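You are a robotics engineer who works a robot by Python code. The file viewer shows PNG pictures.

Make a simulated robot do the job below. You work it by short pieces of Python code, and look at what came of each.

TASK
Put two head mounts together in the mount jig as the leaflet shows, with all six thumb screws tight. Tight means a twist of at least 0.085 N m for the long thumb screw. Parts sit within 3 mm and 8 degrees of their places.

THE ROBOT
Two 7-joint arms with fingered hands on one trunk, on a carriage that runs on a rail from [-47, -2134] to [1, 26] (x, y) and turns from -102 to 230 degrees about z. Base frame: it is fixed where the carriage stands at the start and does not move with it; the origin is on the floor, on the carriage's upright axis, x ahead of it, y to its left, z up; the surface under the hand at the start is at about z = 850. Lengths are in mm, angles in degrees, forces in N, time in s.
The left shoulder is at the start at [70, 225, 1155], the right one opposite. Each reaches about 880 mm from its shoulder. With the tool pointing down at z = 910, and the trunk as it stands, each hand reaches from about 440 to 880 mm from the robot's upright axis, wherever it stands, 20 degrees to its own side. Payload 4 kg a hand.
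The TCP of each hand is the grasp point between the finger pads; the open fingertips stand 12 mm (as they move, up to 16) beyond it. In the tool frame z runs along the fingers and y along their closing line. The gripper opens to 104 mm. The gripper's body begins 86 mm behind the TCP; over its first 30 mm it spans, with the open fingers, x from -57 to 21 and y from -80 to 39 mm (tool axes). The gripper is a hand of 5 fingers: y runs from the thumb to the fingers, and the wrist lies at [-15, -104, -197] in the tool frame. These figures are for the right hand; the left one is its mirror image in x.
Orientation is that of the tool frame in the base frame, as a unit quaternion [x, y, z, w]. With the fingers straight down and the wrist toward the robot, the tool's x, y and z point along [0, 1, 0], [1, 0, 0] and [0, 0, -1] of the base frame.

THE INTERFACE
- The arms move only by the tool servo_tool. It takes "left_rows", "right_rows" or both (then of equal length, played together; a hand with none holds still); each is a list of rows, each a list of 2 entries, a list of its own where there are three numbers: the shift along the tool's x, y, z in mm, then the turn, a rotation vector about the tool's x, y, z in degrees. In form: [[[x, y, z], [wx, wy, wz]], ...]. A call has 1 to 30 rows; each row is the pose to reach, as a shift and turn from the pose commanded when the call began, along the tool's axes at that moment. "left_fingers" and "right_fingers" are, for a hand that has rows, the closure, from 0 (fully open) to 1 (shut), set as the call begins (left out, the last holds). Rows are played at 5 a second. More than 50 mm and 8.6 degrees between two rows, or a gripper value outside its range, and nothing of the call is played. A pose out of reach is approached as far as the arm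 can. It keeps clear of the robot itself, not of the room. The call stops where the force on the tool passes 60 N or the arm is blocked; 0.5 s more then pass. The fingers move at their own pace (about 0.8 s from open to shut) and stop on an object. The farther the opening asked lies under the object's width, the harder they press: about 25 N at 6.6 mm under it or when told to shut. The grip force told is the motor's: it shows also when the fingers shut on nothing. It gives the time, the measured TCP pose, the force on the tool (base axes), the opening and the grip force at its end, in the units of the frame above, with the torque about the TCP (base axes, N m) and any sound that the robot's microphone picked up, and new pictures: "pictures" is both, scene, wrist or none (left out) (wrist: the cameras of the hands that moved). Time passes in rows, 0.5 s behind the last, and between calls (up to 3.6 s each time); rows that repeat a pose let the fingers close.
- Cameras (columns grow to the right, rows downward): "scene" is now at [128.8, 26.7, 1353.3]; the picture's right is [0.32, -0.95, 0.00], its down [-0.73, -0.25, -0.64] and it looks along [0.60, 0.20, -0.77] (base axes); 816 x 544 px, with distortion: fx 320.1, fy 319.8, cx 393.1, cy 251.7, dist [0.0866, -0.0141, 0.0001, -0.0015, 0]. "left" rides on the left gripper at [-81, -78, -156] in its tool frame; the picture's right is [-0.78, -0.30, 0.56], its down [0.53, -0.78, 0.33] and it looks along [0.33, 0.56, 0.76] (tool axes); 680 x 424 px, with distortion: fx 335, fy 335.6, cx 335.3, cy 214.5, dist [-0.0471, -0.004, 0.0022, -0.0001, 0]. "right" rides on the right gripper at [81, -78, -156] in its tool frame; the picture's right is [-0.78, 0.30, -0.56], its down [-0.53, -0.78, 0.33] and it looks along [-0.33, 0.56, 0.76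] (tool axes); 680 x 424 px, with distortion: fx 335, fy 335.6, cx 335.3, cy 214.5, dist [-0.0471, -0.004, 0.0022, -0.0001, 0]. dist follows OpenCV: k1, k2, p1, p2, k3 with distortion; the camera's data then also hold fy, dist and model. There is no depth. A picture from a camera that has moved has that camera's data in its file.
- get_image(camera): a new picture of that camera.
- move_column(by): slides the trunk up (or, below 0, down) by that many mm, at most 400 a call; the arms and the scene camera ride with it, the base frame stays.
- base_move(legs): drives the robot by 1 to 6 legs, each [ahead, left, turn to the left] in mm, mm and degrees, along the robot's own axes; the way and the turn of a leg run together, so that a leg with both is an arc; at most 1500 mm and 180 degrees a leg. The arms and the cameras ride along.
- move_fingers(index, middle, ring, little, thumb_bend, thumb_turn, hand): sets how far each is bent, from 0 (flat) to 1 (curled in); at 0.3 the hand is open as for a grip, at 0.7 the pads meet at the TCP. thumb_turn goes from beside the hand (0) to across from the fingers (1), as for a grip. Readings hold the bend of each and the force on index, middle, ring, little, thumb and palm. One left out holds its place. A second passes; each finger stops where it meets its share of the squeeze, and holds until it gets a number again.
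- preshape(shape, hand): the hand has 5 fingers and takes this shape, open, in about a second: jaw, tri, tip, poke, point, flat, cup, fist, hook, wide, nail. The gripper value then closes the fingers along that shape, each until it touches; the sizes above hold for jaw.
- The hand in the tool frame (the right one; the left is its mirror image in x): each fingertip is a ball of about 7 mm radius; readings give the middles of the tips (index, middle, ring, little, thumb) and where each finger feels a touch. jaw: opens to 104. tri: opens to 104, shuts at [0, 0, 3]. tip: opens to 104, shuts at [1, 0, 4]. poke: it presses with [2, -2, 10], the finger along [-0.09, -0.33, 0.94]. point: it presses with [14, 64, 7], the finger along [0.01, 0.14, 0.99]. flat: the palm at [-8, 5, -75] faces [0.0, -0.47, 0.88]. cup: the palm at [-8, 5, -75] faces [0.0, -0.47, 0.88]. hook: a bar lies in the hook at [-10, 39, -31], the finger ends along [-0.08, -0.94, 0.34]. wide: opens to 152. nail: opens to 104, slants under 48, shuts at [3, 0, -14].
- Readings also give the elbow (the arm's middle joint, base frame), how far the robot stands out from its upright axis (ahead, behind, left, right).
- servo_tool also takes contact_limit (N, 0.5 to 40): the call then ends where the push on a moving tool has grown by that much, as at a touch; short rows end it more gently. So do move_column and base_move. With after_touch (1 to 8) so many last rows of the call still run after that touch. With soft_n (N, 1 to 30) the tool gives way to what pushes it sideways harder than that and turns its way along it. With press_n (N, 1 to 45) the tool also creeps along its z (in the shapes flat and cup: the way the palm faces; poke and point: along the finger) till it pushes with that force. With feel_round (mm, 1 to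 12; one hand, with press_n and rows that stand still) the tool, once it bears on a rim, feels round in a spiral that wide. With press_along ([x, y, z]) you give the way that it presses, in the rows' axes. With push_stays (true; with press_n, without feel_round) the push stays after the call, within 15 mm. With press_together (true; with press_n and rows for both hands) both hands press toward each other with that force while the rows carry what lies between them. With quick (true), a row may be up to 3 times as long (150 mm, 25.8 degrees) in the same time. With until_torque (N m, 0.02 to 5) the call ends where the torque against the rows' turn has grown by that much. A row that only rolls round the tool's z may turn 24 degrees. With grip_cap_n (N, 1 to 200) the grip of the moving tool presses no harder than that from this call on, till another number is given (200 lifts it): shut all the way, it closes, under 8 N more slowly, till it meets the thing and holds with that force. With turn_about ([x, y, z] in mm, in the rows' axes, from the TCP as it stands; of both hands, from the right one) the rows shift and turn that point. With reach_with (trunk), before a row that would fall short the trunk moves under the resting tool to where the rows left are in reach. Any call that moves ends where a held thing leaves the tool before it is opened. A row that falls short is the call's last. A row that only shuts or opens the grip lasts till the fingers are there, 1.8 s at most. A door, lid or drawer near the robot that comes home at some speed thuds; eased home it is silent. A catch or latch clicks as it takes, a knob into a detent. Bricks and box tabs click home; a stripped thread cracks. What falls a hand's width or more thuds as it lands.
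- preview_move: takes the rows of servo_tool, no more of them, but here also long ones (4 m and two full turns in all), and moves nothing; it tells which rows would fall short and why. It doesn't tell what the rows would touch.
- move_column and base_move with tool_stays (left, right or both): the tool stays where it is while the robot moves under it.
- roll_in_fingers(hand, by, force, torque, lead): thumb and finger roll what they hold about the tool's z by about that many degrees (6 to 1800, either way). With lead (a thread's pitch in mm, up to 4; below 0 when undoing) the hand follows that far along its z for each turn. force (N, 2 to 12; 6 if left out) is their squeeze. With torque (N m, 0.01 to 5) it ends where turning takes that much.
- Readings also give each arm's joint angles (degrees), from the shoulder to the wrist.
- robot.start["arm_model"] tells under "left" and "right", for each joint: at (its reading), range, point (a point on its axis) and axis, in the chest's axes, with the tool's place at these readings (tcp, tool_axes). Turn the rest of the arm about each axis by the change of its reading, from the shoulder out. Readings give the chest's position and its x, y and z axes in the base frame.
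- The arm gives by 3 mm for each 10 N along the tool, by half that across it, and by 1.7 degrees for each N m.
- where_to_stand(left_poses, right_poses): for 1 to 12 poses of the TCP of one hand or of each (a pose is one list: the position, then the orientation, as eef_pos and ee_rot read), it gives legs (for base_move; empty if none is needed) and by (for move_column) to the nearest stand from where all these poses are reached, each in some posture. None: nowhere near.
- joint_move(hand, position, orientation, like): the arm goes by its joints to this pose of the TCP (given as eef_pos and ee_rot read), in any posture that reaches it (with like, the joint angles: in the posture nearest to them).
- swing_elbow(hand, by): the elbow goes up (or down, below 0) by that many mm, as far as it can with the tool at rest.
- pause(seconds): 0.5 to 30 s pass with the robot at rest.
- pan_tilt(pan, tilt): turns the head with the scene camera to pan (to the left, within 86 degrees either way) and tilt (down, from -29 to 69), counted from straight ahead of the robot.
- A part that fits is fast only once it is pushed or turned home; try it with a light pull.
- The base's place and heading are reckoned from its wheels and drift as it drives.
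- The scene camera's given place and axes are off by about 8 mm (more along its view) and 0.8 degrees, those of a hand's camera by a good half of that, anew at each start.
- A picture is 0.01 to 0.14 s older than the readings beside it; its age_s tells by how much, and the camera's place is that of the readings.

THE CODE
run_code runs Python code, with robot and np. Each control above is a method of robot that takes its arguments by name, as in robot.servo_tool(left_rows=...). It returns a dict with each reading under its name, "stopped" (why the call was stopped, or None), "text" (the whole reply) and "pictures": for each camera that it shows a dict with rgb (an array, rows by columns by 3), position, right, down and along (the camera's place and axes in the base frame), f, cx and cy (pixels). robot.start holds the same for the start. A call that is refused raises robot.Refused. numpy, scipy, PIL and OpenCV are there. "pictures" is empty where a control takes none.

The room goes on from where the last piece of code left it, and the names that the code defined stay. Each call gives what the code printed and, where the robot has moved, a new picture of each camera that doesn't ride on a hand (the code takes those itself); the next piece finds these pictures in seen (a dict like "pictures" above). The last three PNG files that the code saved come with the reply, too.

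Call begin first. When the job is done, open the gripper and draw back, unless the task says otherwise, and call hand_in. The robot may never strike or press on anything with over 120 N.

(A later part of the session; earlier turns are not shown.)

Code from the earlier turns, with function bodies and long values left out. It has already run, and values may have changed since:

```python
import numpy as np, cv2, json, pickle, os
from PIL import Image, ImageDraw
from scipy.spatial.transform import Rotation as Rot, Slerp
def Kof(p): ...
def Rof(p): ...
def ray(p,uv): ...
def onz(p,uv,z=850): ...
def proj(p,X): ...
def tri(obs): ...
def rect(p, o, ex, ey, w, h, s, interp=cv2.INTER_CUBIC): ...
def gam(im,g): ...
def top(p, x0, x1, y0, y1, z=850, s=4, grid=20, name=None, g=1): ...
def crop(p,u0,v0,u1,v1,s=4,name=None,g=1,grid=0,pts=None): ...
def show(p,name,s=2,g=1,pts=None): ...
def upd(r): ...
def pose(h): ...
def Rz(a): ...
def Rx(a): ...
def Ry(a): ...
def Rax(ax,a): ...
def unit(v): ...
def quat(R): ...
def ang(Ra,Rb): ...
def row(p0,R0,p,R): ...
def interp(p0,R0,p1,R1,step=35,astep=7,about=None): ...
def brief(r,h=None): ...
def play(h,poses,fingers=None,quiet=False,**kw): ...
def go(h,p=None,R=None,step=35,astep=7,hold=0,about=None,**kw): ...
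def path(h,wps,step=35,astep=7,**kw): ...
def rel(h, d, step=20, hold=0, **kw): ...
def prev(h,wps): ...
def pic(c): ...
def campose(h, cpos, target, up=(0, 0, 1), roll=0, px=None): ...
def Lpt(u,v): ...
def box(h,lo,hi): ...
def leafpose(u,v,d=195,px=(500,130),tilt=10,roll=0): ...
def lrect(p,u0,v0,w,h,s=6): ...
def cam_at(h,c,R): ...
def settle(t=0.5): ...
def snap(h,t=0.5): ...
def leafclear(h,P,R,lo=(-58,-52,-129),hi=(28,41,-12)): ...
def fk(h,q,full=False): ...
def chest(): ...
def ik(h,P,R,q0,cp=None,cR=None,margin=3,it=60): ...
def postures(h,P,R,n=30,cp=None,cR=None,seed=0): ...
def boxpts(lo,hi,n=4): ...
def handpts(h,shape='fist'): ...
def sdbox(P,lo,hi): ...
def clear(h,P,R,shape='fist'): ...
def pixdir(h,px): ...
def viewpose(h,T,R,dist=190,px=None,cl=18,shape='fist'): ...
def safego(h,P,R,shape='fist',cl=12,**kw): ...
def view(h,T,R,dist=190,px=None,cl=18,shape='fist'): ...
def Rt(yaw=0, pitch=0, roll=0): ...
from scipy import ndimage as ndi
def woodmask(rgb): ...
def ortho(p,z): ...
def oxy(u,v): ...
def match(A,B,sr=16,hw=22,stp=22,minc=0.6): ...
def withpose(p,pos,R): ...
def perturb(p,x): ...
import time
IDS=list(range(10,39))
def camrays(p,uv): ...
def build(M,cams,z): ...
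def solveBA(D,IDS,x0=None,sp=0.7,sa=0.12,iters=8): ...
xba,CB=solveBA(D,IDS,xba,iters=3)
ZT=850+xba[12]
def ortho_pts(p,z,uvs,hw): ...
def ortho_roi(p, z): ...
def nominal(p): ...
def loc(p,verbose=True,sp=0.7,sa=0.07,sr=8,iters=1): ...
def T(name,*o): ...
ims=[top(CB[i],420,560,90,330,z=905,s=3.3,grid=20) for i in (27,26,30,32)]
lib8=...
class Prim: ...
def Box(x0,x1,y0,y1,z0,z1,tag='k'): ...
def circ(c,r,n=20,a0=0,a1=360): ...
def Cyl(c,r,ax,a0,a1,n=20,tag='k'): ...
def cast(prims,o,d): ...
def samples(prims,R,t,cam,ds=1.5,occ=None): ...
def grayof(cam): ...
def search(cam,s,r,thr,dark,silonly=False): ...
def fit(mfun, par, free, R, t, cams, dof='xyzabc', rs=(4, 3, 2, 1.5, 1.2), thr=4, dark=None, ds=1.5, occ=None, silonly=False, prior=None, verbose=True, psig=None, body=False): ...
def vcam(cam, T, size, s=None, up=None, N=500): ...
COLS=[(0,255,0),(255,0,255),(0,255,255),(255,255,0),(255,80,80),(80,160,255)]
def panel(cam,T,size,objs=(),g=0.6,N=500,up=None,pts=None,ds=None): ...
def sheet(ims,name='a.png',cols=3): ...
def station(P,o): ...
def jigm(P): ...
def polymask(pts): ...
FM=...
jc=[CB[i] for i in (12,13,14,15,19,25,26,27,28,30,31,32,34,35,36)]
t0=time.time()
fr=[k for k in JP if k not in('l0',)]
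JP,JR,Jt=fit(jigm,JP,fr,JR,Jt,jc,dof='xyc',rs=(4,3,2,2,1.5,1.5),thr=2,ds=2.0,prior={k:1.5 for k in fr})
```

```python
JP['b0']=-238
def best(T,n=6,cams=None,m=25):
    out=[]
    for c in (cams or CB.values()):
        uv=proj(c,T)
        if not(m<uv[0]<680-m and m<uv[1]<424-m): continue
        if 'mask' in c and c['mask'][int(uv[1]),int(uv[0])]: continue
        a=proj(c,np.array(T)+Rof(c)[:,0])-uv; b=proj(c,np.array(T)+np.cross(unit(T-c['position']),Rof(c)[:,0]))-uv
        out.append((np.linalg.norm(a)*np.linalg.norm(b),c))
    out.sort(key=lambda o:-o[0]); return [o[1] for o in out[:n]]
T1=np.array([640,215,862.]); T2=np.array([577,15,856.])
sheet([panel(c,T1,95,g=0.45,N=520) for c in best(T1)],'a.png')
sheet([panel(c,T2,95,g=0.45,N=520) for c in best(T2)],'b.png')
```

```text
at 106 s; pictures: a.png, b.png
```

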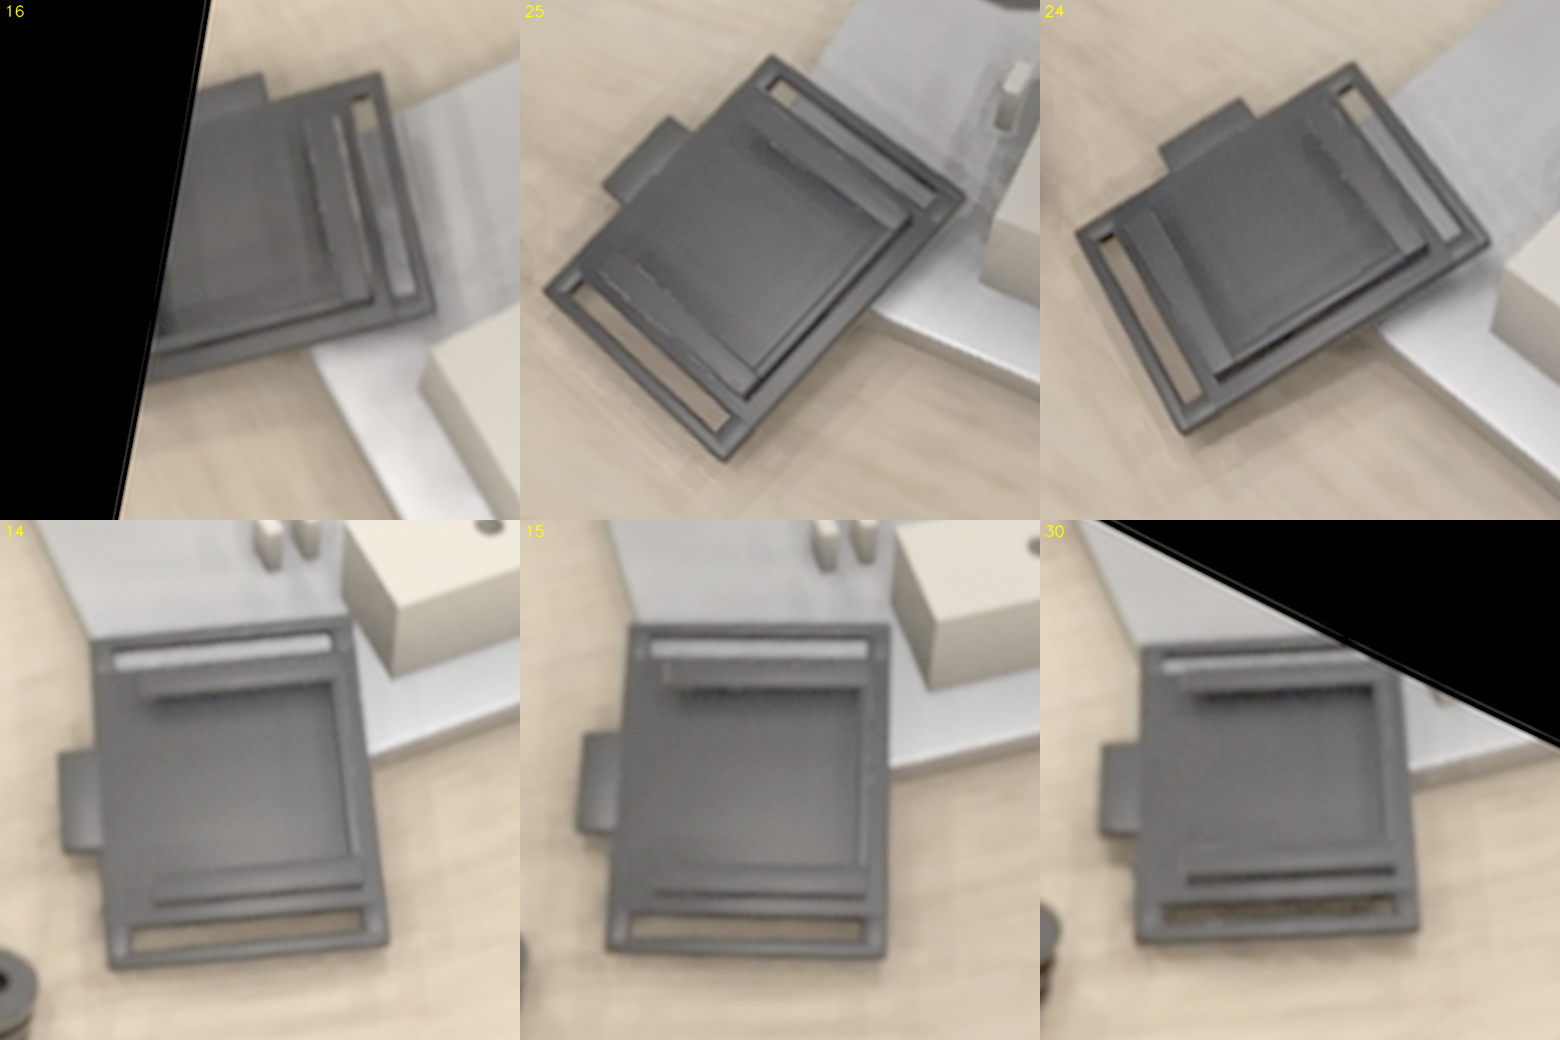

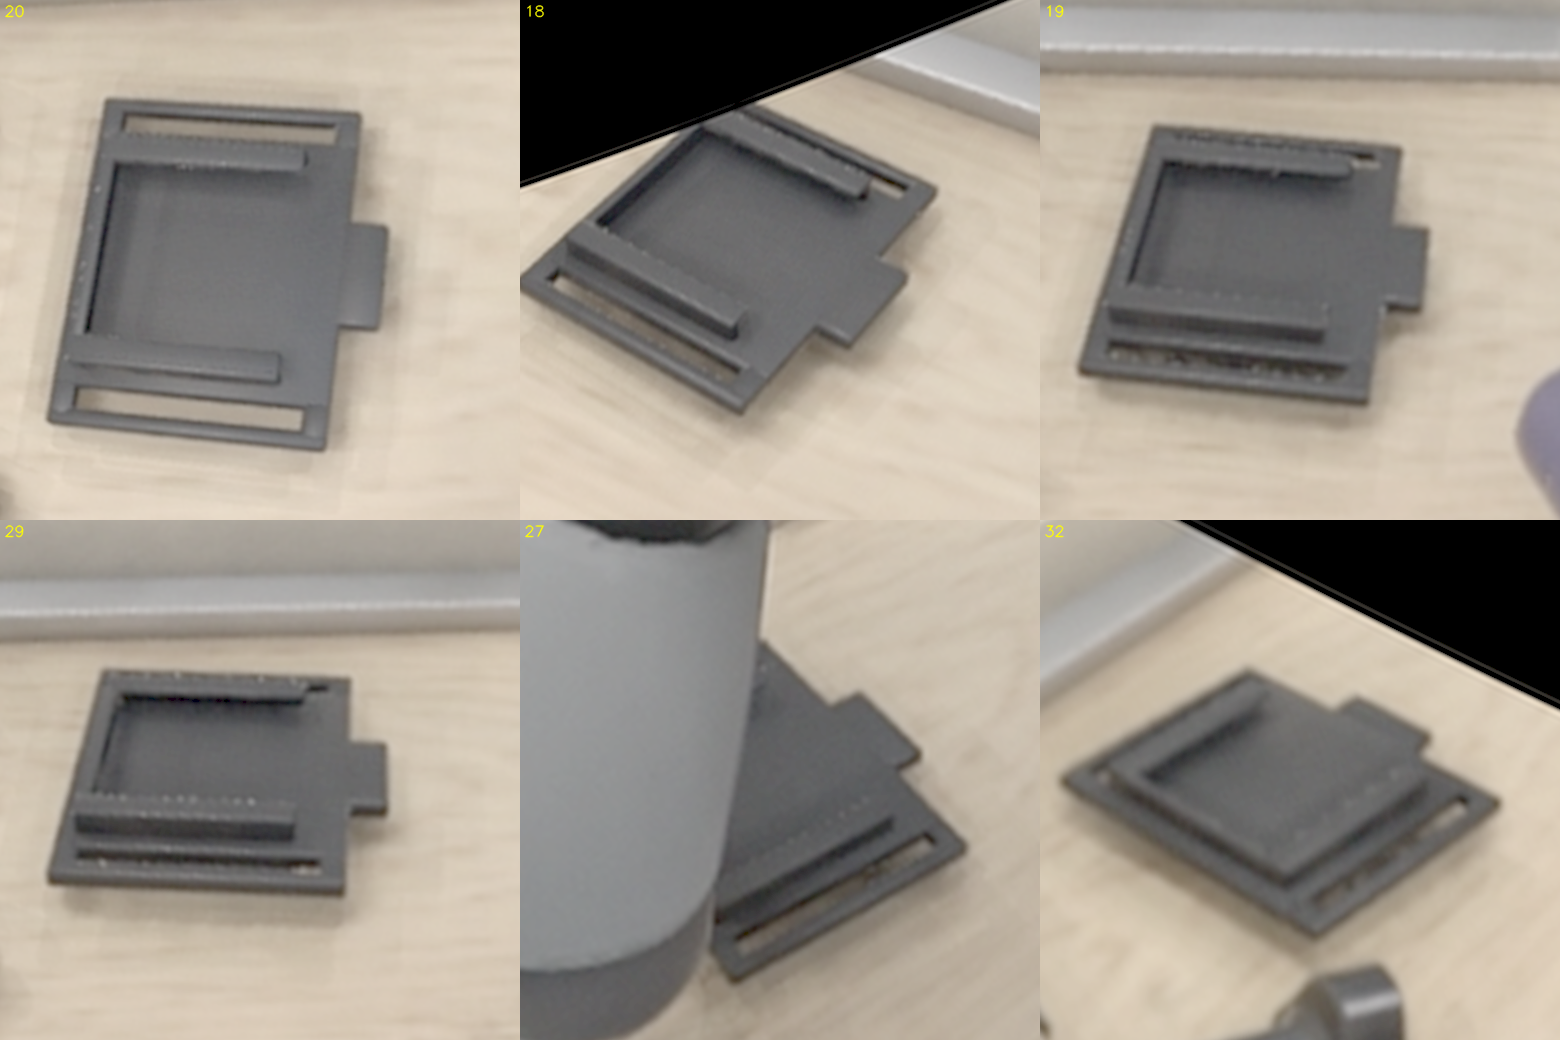

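```python
def basem(P):
    t=P['t']/2; L=[Box(-t,t,-P['si'],P['si'],0,P['H']),Box(-t,t,-P['tw'],P['tw'],P['H'],P['TH'])]
    for s in (1,-1):
        a,b=sorted((s*P['so'],s*P['W'])); L.append(Box(-t,t,a,b,0,P['H']))
        a,b=sorted((s*P['si'],s*P['so'])); L+=[Box(-t,t,a,b,0,P['s0']),Box(-t,t,a,b,P['s1'],P['H'])]
        a,b=sorted((s*P['wi'],s*P['ro'])); L.append(Box(t,P['lx'],a,b,P['r0'],P['r1']))
        a,b=sorted((s*P['ri'],s*P['ro'])); L.append(Box(P['lx'],P['rx'],a,b,P['r0'],P['r1']))
        a,b=sorted((s*P['Wi'],s*P['Ro'])); L.append(Box(-P['Lx'],-t,a,b,P['R0'],P['R1']))
        a,b=sorted((s*P['Ri'],s*P['Ro'])); L.append(Box(-P['Rx'],-P['Lx'],a,b,P['R0'],P['R1']))
    L.append(Box(t,P['bx'],-P['wi'],P['wi'],P['r0'],P['b1']))
    L.append(Box(-P['Bx'],-t,-P['Wi'],P['Wi'],P['R0'],P['B1']))
    return L
BP=dict(t=3,W=31,H=46,tw=10,TH=54,si=24.5,so=28.5,s0=3.5,s1=42.5,wi=17.5,ro=21,ri=15,lx=5,rx=7,r0=2,r1=38,bx=7,b1=4,Wi=21,Ro=23,Ri=19,Lx=4,Rx=5.5,R0=2,R1=38,Bx=5.5,B1=4)
def vpix(cam,Tc,size,uv,N=520): return (vcam(cam,Tc,size,N=N),np.array(uv,float))
def tv(Tc,size,obs,N=520):
    X,e=tri([vpix(CB[i] if not isinstance(i,dict) else i,Tc,size,(uv[0]%N,uv[1]%N),N) for i,uv in obs]); print(X.round(1),np.round(e,1)); return X
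def frame(o,ez,ey):
    z=unit(ez); y=unit(ey-z*(ey@z)); return np.array([np.cross(y,z),y,z]).T
a=tv(T1,95,[(25,(725,460)),(24,(1186,432)),(14,(388,942)),(30,(1418,930))]); b=tv(T1,95,[(25,(965,195)),(24,(1490,241)),(14,(350,618)),(15,(888,625))]); c=tv(T1,95,[(25,(546,290)),(24,(1076,234)),(14,(110,968)),(30,(1137,942))])
R1=frame(0,c-a,b-a)
if R1[2,0]<0: R1=R1@Rz(180)
t1=(a+b)/2
a=tv(T2,95,[(20,(48,420)),(19,(1079,371)),(29,(49,880))]); b=tv(T2,95,[(20,(106,98)),(19,(1153,126)),(29,(105,670))]); c=tv(T2,95,[(20,(325,448)),(19,(1368,402)),(29,(344,893))])
R2=frame(0,c-a,b-a)
if R2[2,0]<0: R2=R2@Rz(180)
t2=(a+b)/2
fr=['t','W','H','tw','TH','si','so','s0','s1','ro','ri','rx','r0','r1','b1','bx']
_,R1,t1=fit(basem,BP,[],R1,t1,best(T1,8),dark=90,thr=3)
BP,R1,t1=fit(basem,BP,fr,R1,t1,best(T1,8),dark=90,thr=2,rs=(3,2,1.5,1.2))
_,R2,t2=fit(basem,BP,[],R2,t2,best(T2,6),dark=90,thr=3)
BP2,R2,t2=fit(basem,BP,fr,R2,t2,best(T2,6),dark=90,thr=2,rs=(3,2,1.5,1.2))
print(R1,R2)
sheet([panel(c,T1,85,[(basem(BP),R1,t1)],g=0.45,N=520) for c in best(T1)[1:4]]+[panel(c,T2,85,[(basem(BP2),R2,t2)],g=0.45,N=520) for c in best(T2)[:3]],'a.png')
T3=np.array([600,280,866.]); T4=np.array([494,-35,866.]); T5=np.array([712,-57,882.])
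sheet([panel(c,T3,62,g=0.45,N=390) for c in best(T3,8)]+[panel(c,T4,62,g=0.45,N=390) for c in best(T4,2)]+[panel(CB[i],T3,62,g=0.45,N=390) for i in (28,31)],'b.png',4)
sheet([panel(c,T5,70,g=0.45,N=520) for c in best(T5,6)],'c.png')
```

```text
[602.7 207.6 856.9] [0.6 1.5 0.8 0.9]
[659.3 188.  874.2] [0.9 0.5 1.4 1. ]
[618.6 253.2 855.6] [1.5 1.1 0.3 1.7]
[547.7  52.  858.8] [1.9 0.7 1.4]
[609.5  43.9 860.4] [1.3 1.4 1.9]
[541.6   3.5 858.4] [0.3 0.6 0.5]
fit n=4439 good=0.38 rms=0.27 t=[631.46 198.47 865.02] eul=[ 94.3 -72.5 157.6] sd=[0.07 0.04 0.1  0.18 0.14 0.12]
fit n=4807 good=0.72 rms=0.21 t=[630.5  197.32 865.74] eul=[ 99.3 -74.7 151.5] sd=[0.05 0.04 0.09 0.17 0.13 0.09]
   t=0.92(0.12) W=31.95(0.04) H=49.70(0.08) tw=9.93(0.10) TH=56.60(0.11) si=25.03(0.04) so=28.36(0.04) s0=5.06(0.17) s1=44.54(0.14) ro=21.51(0.05) ri=16.72(0.06) rx=6.35(0.14) r0=4.13(0.07) r1=40.19(0.20) b1=5.25(0.07) bx=4.88(0.15)
fit n=3869 good=0.49 rms=0.23 t=[578.65  48.56 859.19] eul=[-93.6 -89.2 176.2] sd=[0.05 0.03 0.08 0.15 0.09 0.08]
fit n=3738 good=0.59 rms=0.18 t=[579.06  48.88 858.63] eul=[-83.5 -89.  166.1] sd=[0.06 0.06 0.09 0.15 0.15 0.08]
   t=0.06(0.08) W=32.17(0.07) H=49.99(0.08) tw=10.41(0.13) TH=57.07(0.09) si=25.22(0.06) so=27.74(0.08) s0=5.19(0.22) s1=45.67(0.34) ro=21.58(0.08) ri=16.33(0.09) rx=6.42(0.09) r0=5.45(0.09) r1=41.19(0.14) b1=5.49(0.10) bx=4.82(0.16)
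[[-0.23  0.91  0.33]
 [ 0.13 -0.31  0.94]
 [ 0.96  0.26 -0.04]] [[-0.02 -0.99 -0.13]
 [ 0.    0.13 -0.99]
 [ 1.   -0.02  0.  ]]
at 106 s; pictures: a.png, b.png, c.png
```

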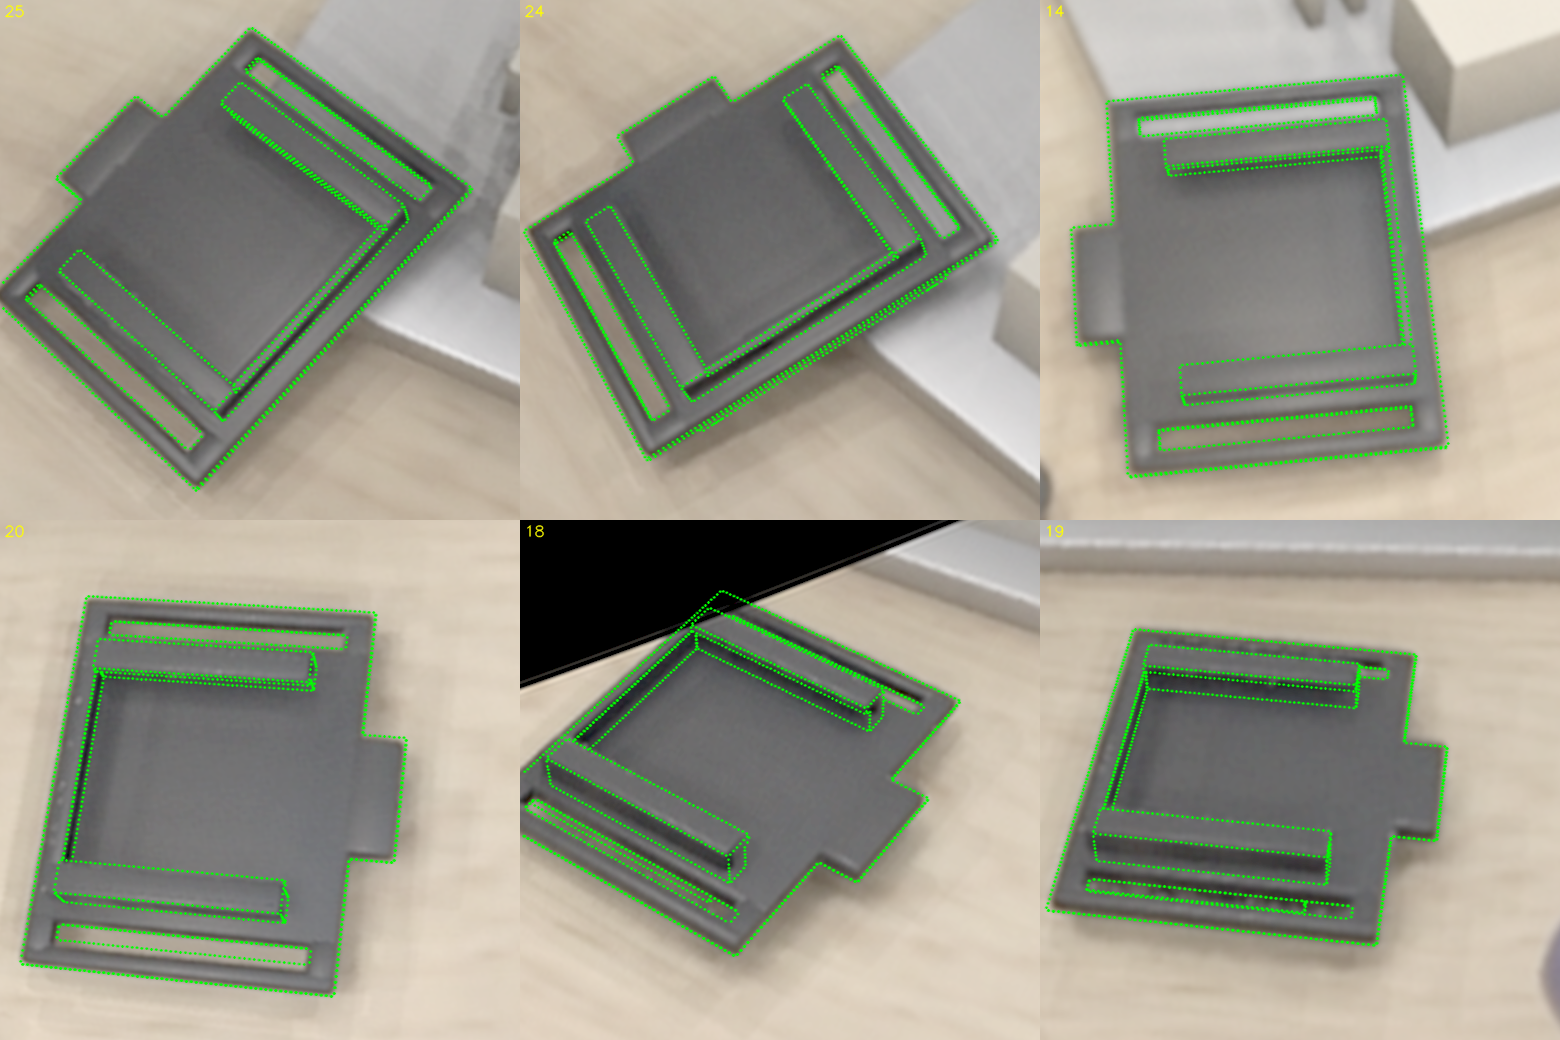

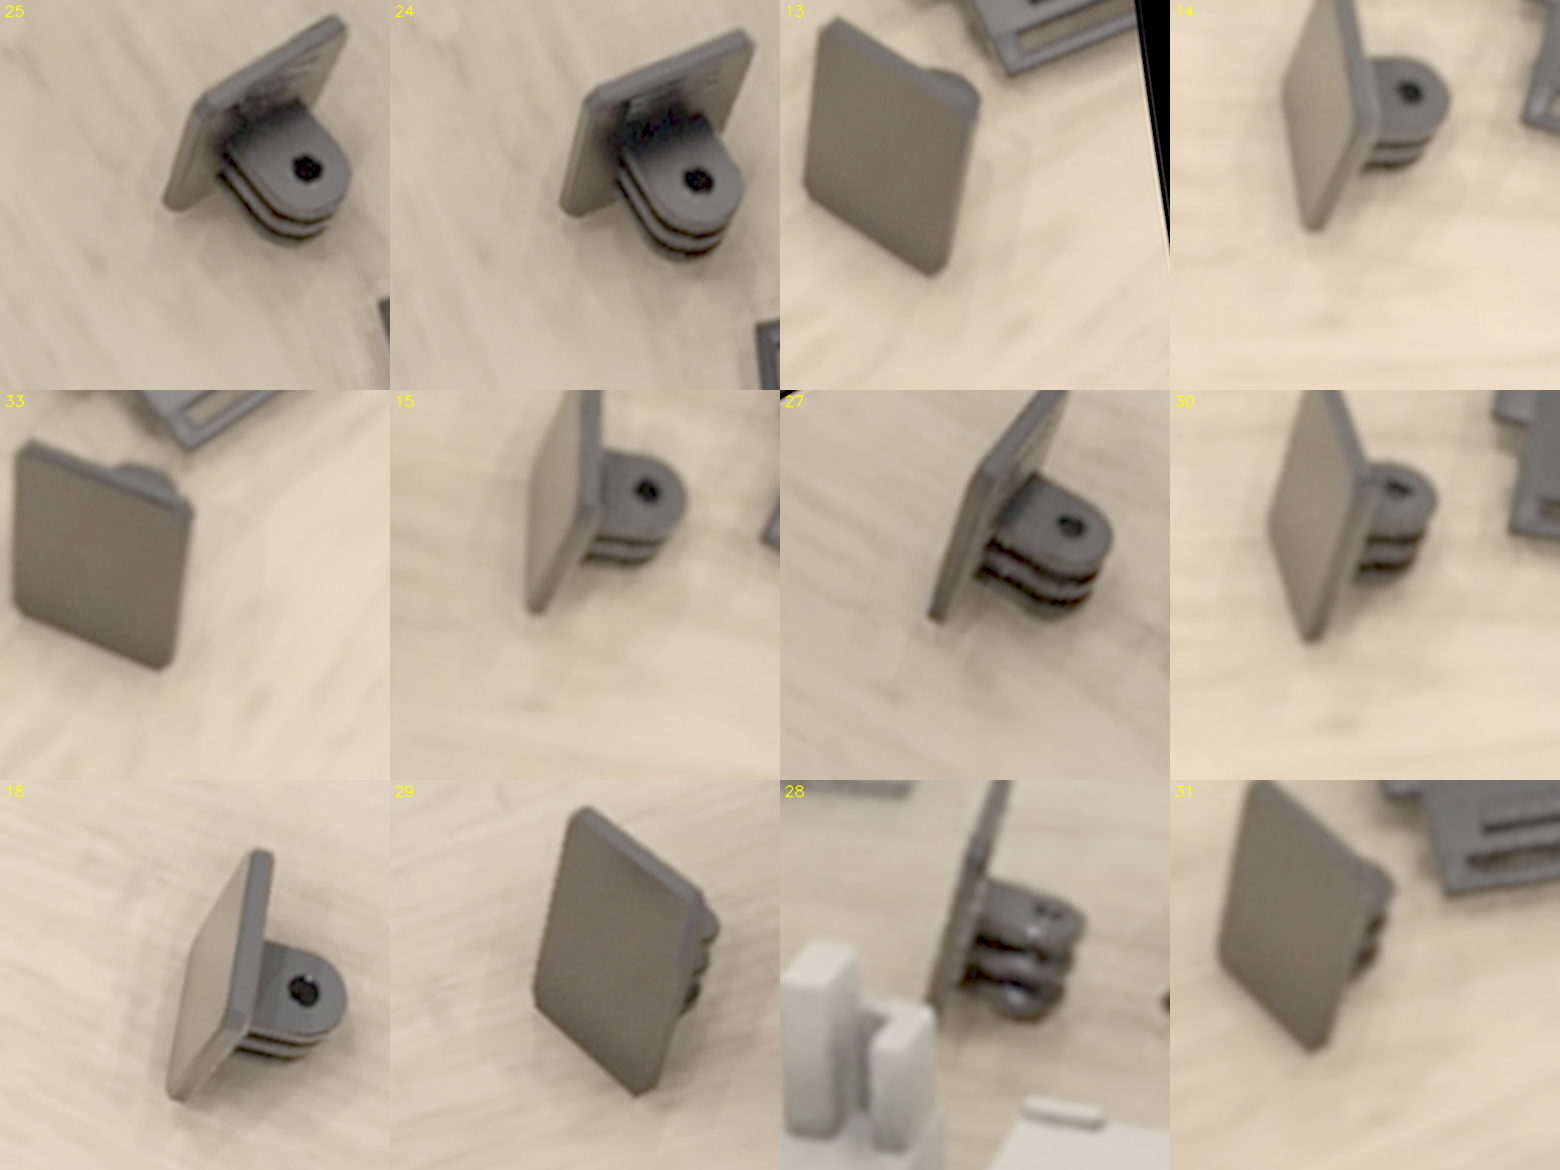

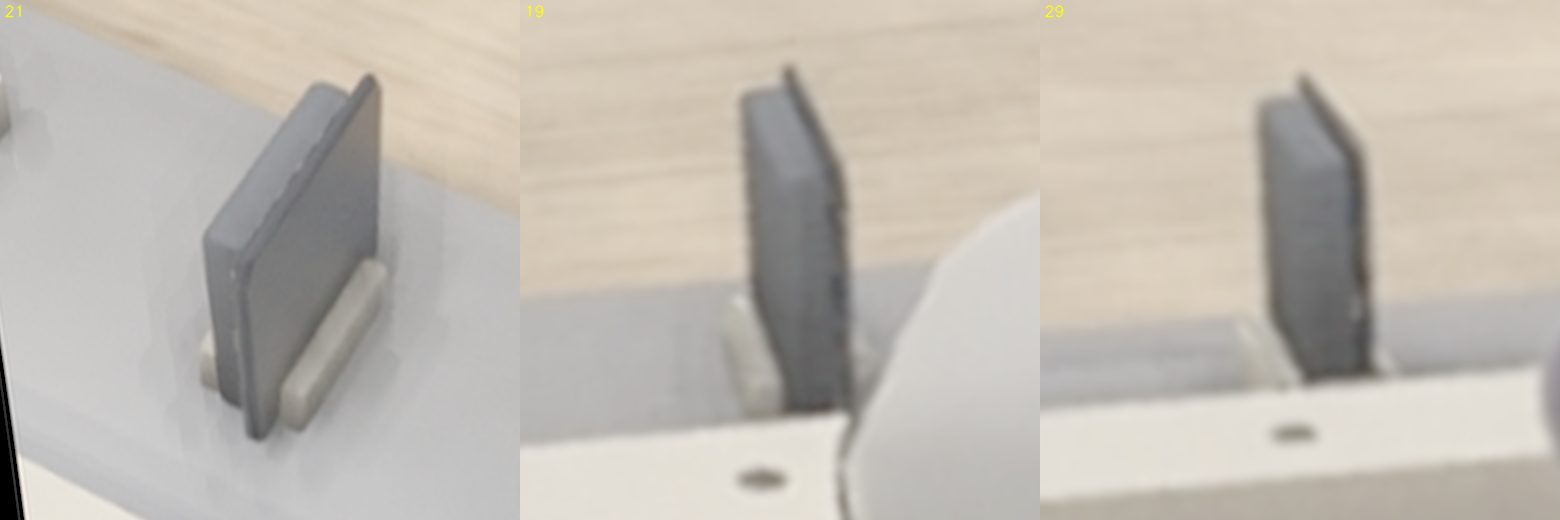

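```python
TL1=np.array([584,522,857.]); TL2=np.array([578,414,857.]); TK=np.array([448,573,858.])
sheet([panel(c,TL1,56,g=0.8,N=390) for c in best(TL1,4)]+[panel(c,TL2,56,g=0.8,N=390) for c in best(TL2,8)],'a.png',4)
TK2=np.array([554,585,858.])
sheet([panel(c,TK,60,g=0.45,N=390) for c in best(TK,4)]+[panel(c,TK2,60,g=0.45,N=390) for c in best(TK2,4)],'b.png',4)
TS=np.array([575,-110,858.]); TS2=np.array([640,388,858.]); TC=np.array([445,52,868.]); TC2=np.array([465,-125,868.])
sheet([panel(c,TS,85,g=0.45,N=390) for c in best(TS,4)]+[panel(c,TS2,85,g=0.45,N=390) for c in best(TS2,4)]+[panel(c,TC,120,g=0.45,N=390) for c in best(TC,3)]+[panel(c,TC2,120,g=0.45,N=390) for c in best(TC2,1)],'c.png',4)
```

```text
at 106 s; pictures: a.png, b.png, c.png
```

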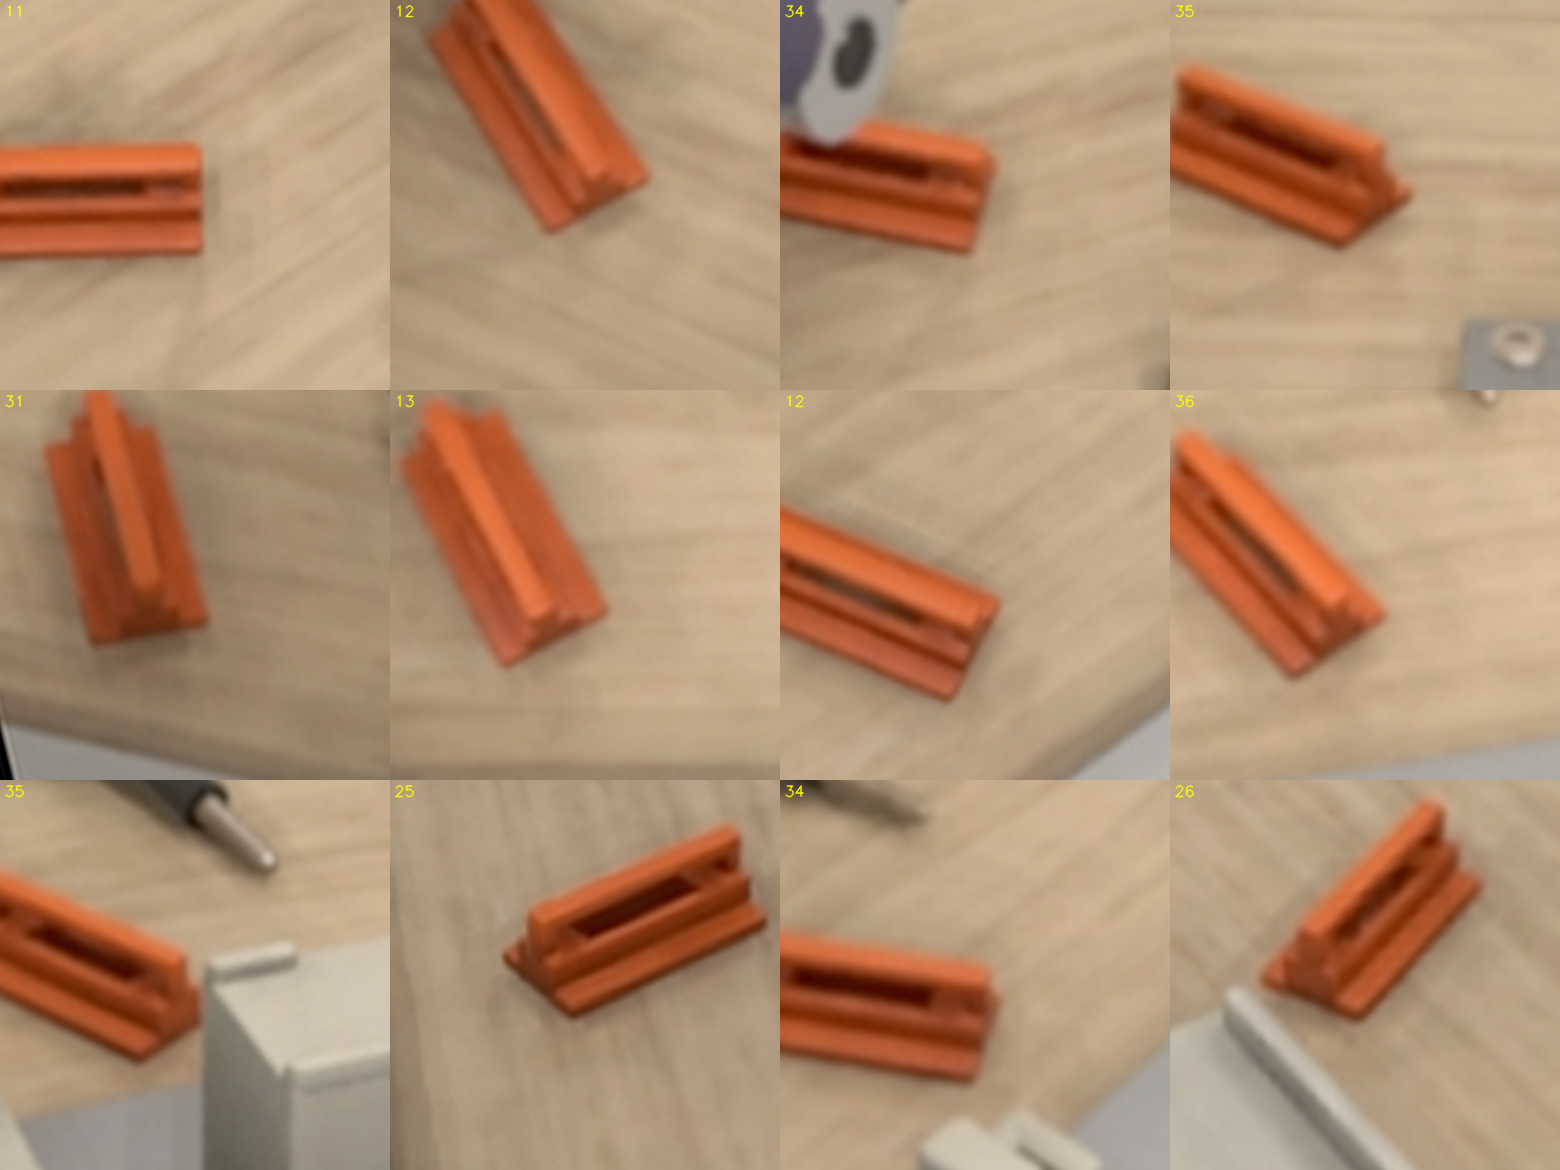

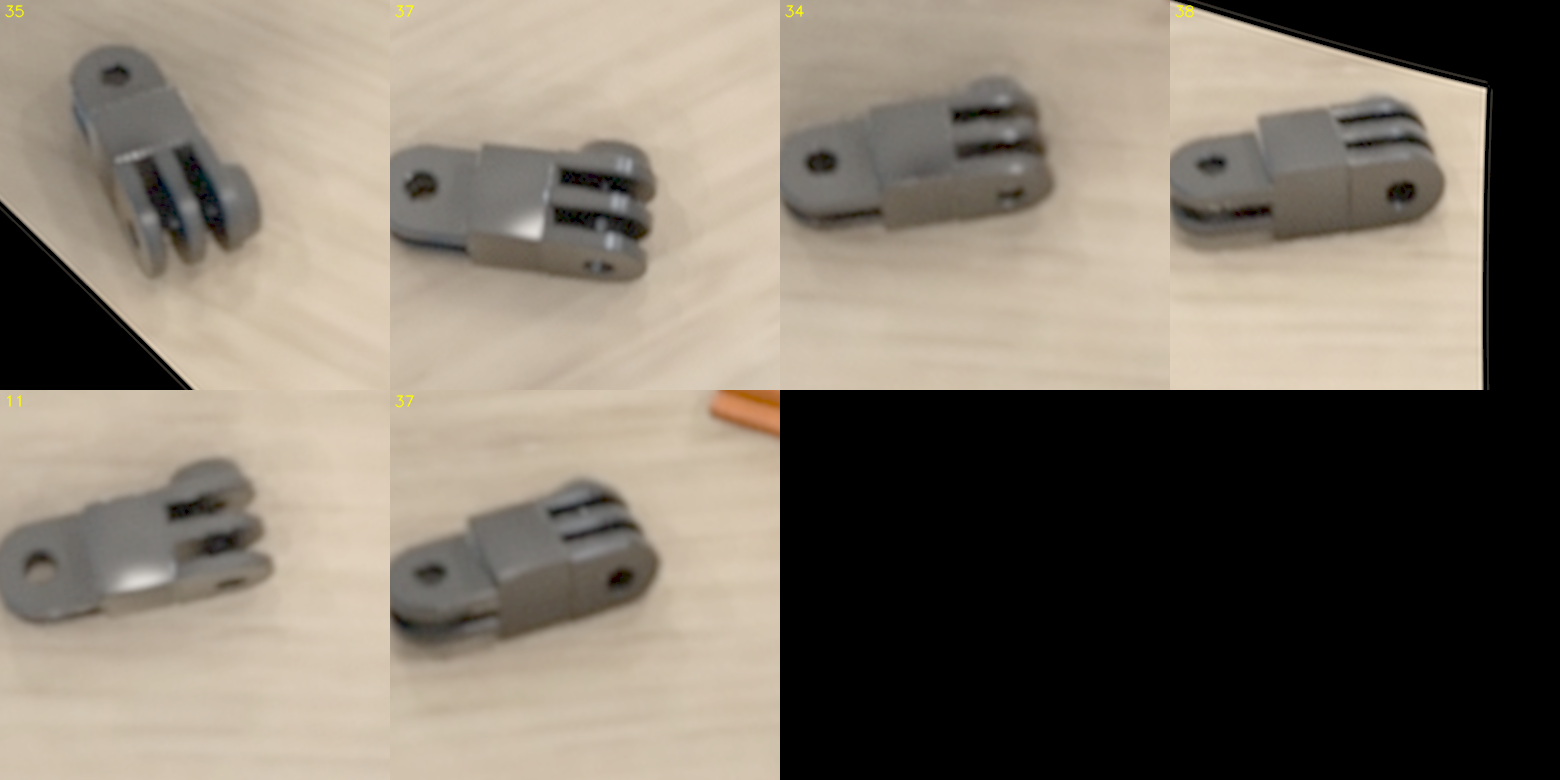

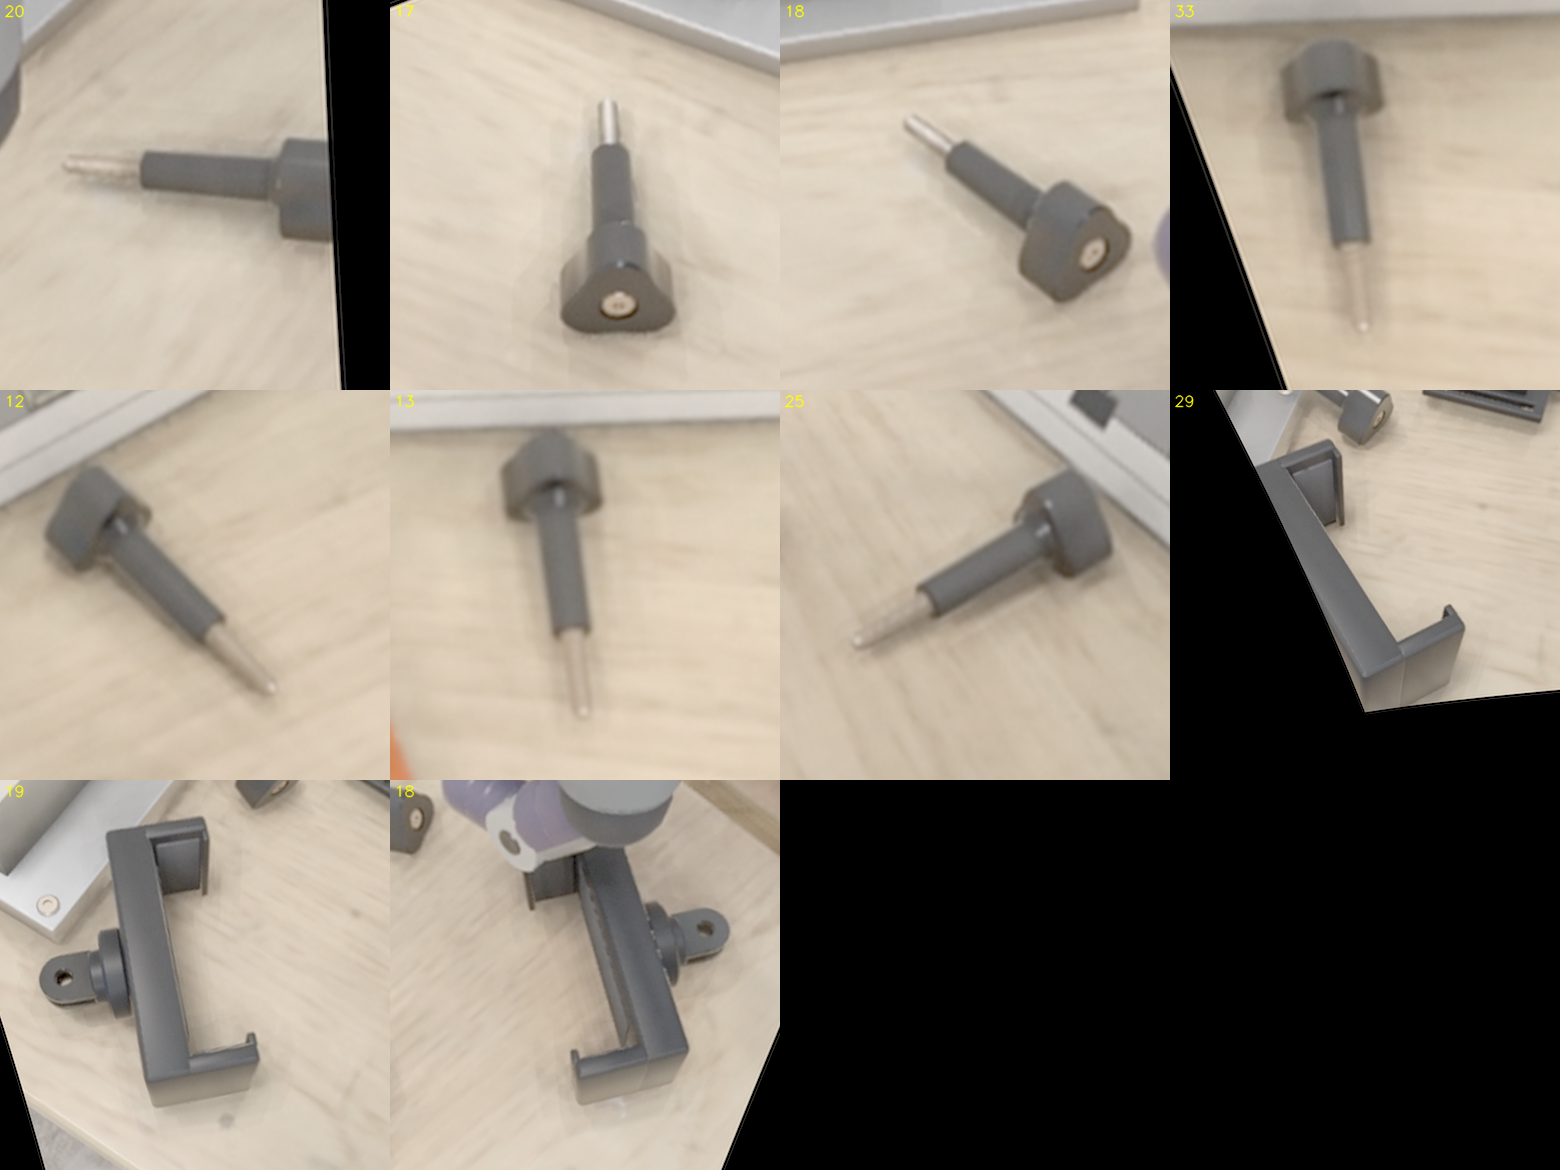

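```python
lib9 = r'''
def prong(c,r,xb,ax,a0,a1,n=13):
    # round end at c (x), flat root at xb; in the plane across ax (first in-plane axis is x)
    arc=circ((c,0),r,n,-90,90) if xb<c else circ((c,0),r,n,90,270)
    return Prim(np.r_[arc,[[xb,arc[-1,1]],[xb,arc[0,1]]]],ax,a0,a1)
def rrect(w,z0,z1,r,n=4):
    return np.r_[circ((w-r,z1-r),r,n,0,90),circ((-w+r,z1-r),r,n,90,180),circ((-w+r,z0+r),r,n,180,270),circ((w-r,z0+r),r,n,270,360)]
def bucklem(P):
    e=P['e']; L=[Prim(rrect(P['w'],-P['z0'],P['z1'],2.5),0,-P['hx'],-P['hx']+P['t'])]
    for a,b in ((e-3,e),(-1.5,1.5),(-e,-e+3)): L.append(prong(0,P['r'],-P['hx']+P['t'],2,a,b))
    L+=[Cyl((0,0),P['nr'],2,-P['nz'],-e,16),Cyl((0,0),P['hr'],2,-P['nz'],e,12,'hole')]
    return L
def linkm(P):
    e=P['e']; L=[Box(P['b0'],P['b1'],-P['bw'],P['bw'],-P['bh'],P['bh'])]
    for s in (1,-1): L.append(prong(0,P['r'],P['b0'],2,s*(P['g']-3),s*P['g']))
    for a,b in ((e-3,e),(-1.5,1.5),(-e,-e+3)): L.append(prong(P['L'],P['r'],P['b1'],1,a,b))
    L+=[Cyl((P['L'],0),P['nr'],1,e,P['nz'],16),Cyl((0,0),P['hr'],2,-P['g'],P['g'],12,'hole'),Cyl((P['L'],0),P['hr'],1,-e,P['nz'],12,'hole')]
    return L
def screwm(P):
    a=np.radians(np.arange(0,360,12.)); h=P['hm']+P['ha']*np.cos(3*a); dh=-3*P['ha']*np.sin(3*a)
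    poly=np.c_[h*np.cos(a)-dh*np.sin(a),h*np.sin(a)+dh*np.cos(a)]
    return [Cyl((0,0),P['mr'],2,-P['ml'],0,12,'m'),Cyl((0,0),P['sr'],2,0,P['h0'],16),Prim(poly,2,P['h0'],P['h1']),Cyl((0,0),P['cr'],2,P['h0']+1,P['h1'],12,'hole')]
def padm(P):
    return [Prim(rrect(P['w'],0,P['h'],2.5),0,-P['t'],0),Prim(rrect(P['fw'],P['f0'],P['f1'],2.5),0,-P['ft'],-P['t'],'f')]
def latchm(P):
    l=P['l']; L=[Box(-P['w'],P['w'],-l,l,0,P['z1'],'o'),Box(-P['bw'],P['bw'],-l,l,P['z1'],P['z2'],'o'),Box(-P['tw'],P['tw'],-l,l,P['z3'],P['z4'],'o')]
    for s in (1,-1): L.append(Box(-P['tw'],P['tw'],*sorted((s*P['pi'],s*l)),P['z2'],P['z3'],'o'))
    return L
def clampm(P):
    L=[Box(P['b0'],P['b1'],-P['w'],P['w'],-P['h'],P['h']),Cyl((0,0),P['dr'],0,P['d0'],P['b0'],24),Cyl((0,0),P['nr'],0,P['n0'],P['d0'],20),Cyl((0,0),P['hr'],2,-P['g'],P['g'],12,'hole')]
    for s in (1,-1):
        L.append(prong(0,P['r'],P['n0'],2,s*(P['g']-3),s*P['g']))
        L.append(Box(P['b1'],P['j1'],*sorted((s*P['ji'],s*P['w'])),-P['h'],P['h'])); L.append(Box(P['j1']-2,P['j1'],*sorted((s*P['li'],s*P['ji'])),-P['h'],P['h']))
    return L
'''
open('lib9.py','w').write(lib9); exec(lib9)
UP=dict(e=8,w=18,z0=19,z1=19,hx=15,t=3,r=7.5,nr=6,nz=11.5,hr=2.7)
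KP=dict(e=8,b0=8.5,b1=19,bw=7.7,bh=7.5,r=7.5,g=4.75,L=27.5,nr=6,nz=11.5,hr=2.7)
SP=dict(hm=10.8,ha=1.1,mr=2.5,ml=18,sr=4.5,h0=29.5,h1=42.5,cr=4)
DP=dict(w=21,h=40,t=1.6,fw=18,f0=2,f1=38,ft=7)
AP=dict(l=18.5,w=8.3,z1=2,bw=4,z2=6.5,tw=1.8,z3=10,z4=13,pi=15.5)
CP=dict(b0=20.5,b1=31.5,w=38,h=17,dr=13.5,d0=14,nr=8,n0=9.5,hr=2.7,g=4.75,r=7.5,j1=49,ji=33.5,li=30.5)
# starting poses
h=tv(T3,62,[(25,(307,169)),(24,(698,180)),(14,(1410,92)),(27,(1071,526))],390)
a=tv(T3,62,[(25,(335,17)),(24,(745,32)),(13,(832,20)),(33,(25,441))],390); b=tv(T3,62,[(25,(200,100)),(24,(586,92)),(13,(975,115)),(33,(191,508))],390); c=tv(T3,62,[(25,(170,210)),(24,(570,215)),(13,(935,275)),(33,(163,670))],390)
RU=frame(0,b-c,a-b); tU=h-RU[:,2]*8; print(RU)
UP,RU,tU=fit(bucklem,UP,['w','z0','z1','hx'],RU,tU,best(T3,11),dark=90,thr=4,rs=(5,4,3,2),silonly=True)
UP,RU,tU=fit(bucklem,UP,['w','z0','z1','hx','t','r','e','nz','nr'],RU,tU,best(T3,11),dark=90,thr=4,rs=(2,1.5,1.2),silonly=True)
h=tv(TK,60,[(35,(115,75)),(37,(421,186)),(34,(821,162)),(38,(1211,164))],390); h2=tv(TK,60,[(35,(139,238)),(37,(598,265)),(34,(1009,194)),(38,(1401,192))],390)
d=h2-h; yaw=np.degrees(np.arctan2(d[1],d[0])+np.arctan2(8,27.5)); RK=Rz(yaw); tK=h-[0,0,4.75]
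KP,RK,tK=fit(linkm,KP,['L'],RK,tK,best(TK,4),dark=90,thr=4,rs=(4,3,2),silonly=True)
KP,RK,tK=fit(linkm,KP,['L','e','b0','b1','bw','bh','r','g','nr','nz','hr'],RK,tK,best(TK,4),dark=90,thr=4,rs=(2,1.5,1.2),prior={k:0.5 for k in KP})
a=tv(TS2,85,[(33,(1364,331)),(12,(274,692)),(13,(584,718)),(25,(853,643))],390); b=tv(TS2,85,[(33,(1351,243)),(12,(213,629)),(13,(573,630)),(25,(926,599))],390)
RS=frame(0,b-a,np.cross(b-a,[0,0,1.]))
if RS[2,0]<0: RS=RS@Rz(180)
tS=b
SP,RS,tS=fit(screwm,SP,['ml','h0','h1','hm','ha','sr'],RS,tS,best(TS2,9),dark=90,thr=4,rs=(4,3,2,1.5,1.2),silonly=True)
sheet([panel(c,tU,62,[(bucklem(UP),RU,tU)],g=0.45,N=390) for c in best(T3,3)+[CB[28]]]+[panel(c,tK+RK@[14,0,0],60,[(linkm(KP),RK,tK)],g=0.45,N=390) for c in best(TK,4)]+[panel(c,TS2,85,[(screwm(SP),RS,tS)],g=0.45,N=390) for c in best(TS2,4)],'a.png',4)
```

```text
[616.  272.6 870.9] [0.8 0.9 0.6 0.7]
[627.5 283.8 889.1] [3.1 1.4 0.7 2.5]
[600.4 280.3 889. ] [4.  1.8 5.9 1.9]
[600.5 288.9 850.5] [1.2 1.2 1.5 1.4]
[[ 0.13  0.99 -0.  ]
 [-0.97  0.12 -0.22]
 [-0.22  0.03  0.98]]
fit n=2326 good=0.42 rms=0.25 t=[615.78 275.24 862.56] eul=[ -0.1  14.2 -81.8] sd=[0.05 0.07 0.11 0.14 0.25 0.16]
   w=14.50(0.05) z0=14.71(0.16) z1=23.63(0.15) hx=14.27(0.08)
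fit n=2265 good=0.46 rms=0.17 t=[615.87 274.77 863.16] eul=[ -0.2  14.1 -81.6] sd=[0.06 0.1  0.15 0.15 0.28 0.18]
   w=14.37(0.06) z0=15.24(0.20) z1=22.67(0.19) hx=14.71(0.11) t=3.46(0.11) r=7.13(0.11) e=7.37(0.18) nz=11.05(0.64) nr=5.49(0.48)
[454.6 594.8 866.3] [19.9 21.2 16.  21.7]
[443.  572.2 856.3] [46.1 43.2 44.1 45.2]
fit n=461 good=0.05 rms=0.42 t=[451.93 595.14 863.76] eul=[ -3.7   0.7 -97.2] sd=[0.41 0.24 0.72 2.11 2.02 1.08]
   L=27.55(0.37)
fit n=484 good=0.10 rms=0.25 t=[451.68 594.91 864.25] eul=[ -5.3   2.1 -97.7] sd=[0.35 0.31 0.74 2.15 1.39 1.09]
   L=27.73(0.30) e=7.93(0.25) b0=8.45(0.35) b1=18.95(0.41) bw=7.77(0.26) bh=7.55(0.40) r=7.43(0.15) g=4.81(0.32) nr=6.00(0.50) nz=11.50(0.50) hr=2.72(0.22)
[610.6 386.8 853. ] [0.6 0.6 0.8 0.6]
[629.3 390.3 856.2] [1.  0.8 1.5 0.3]
fit n=1407 good=0.45 rms=0.17 t=[629.67 390.39 855.19] eul=[   3.6  -81.4 -173.3] sd=[0.2  0.06 0.12 1.21 0.44 0.21]
   ml=17.96(0.30) h0=31.67(0.27) h1=42.60(0.26) hm=11.18(0.08) ha=1.28(0.13) sr=4.44(0.05)
at 106 s; pictures: a.png
```

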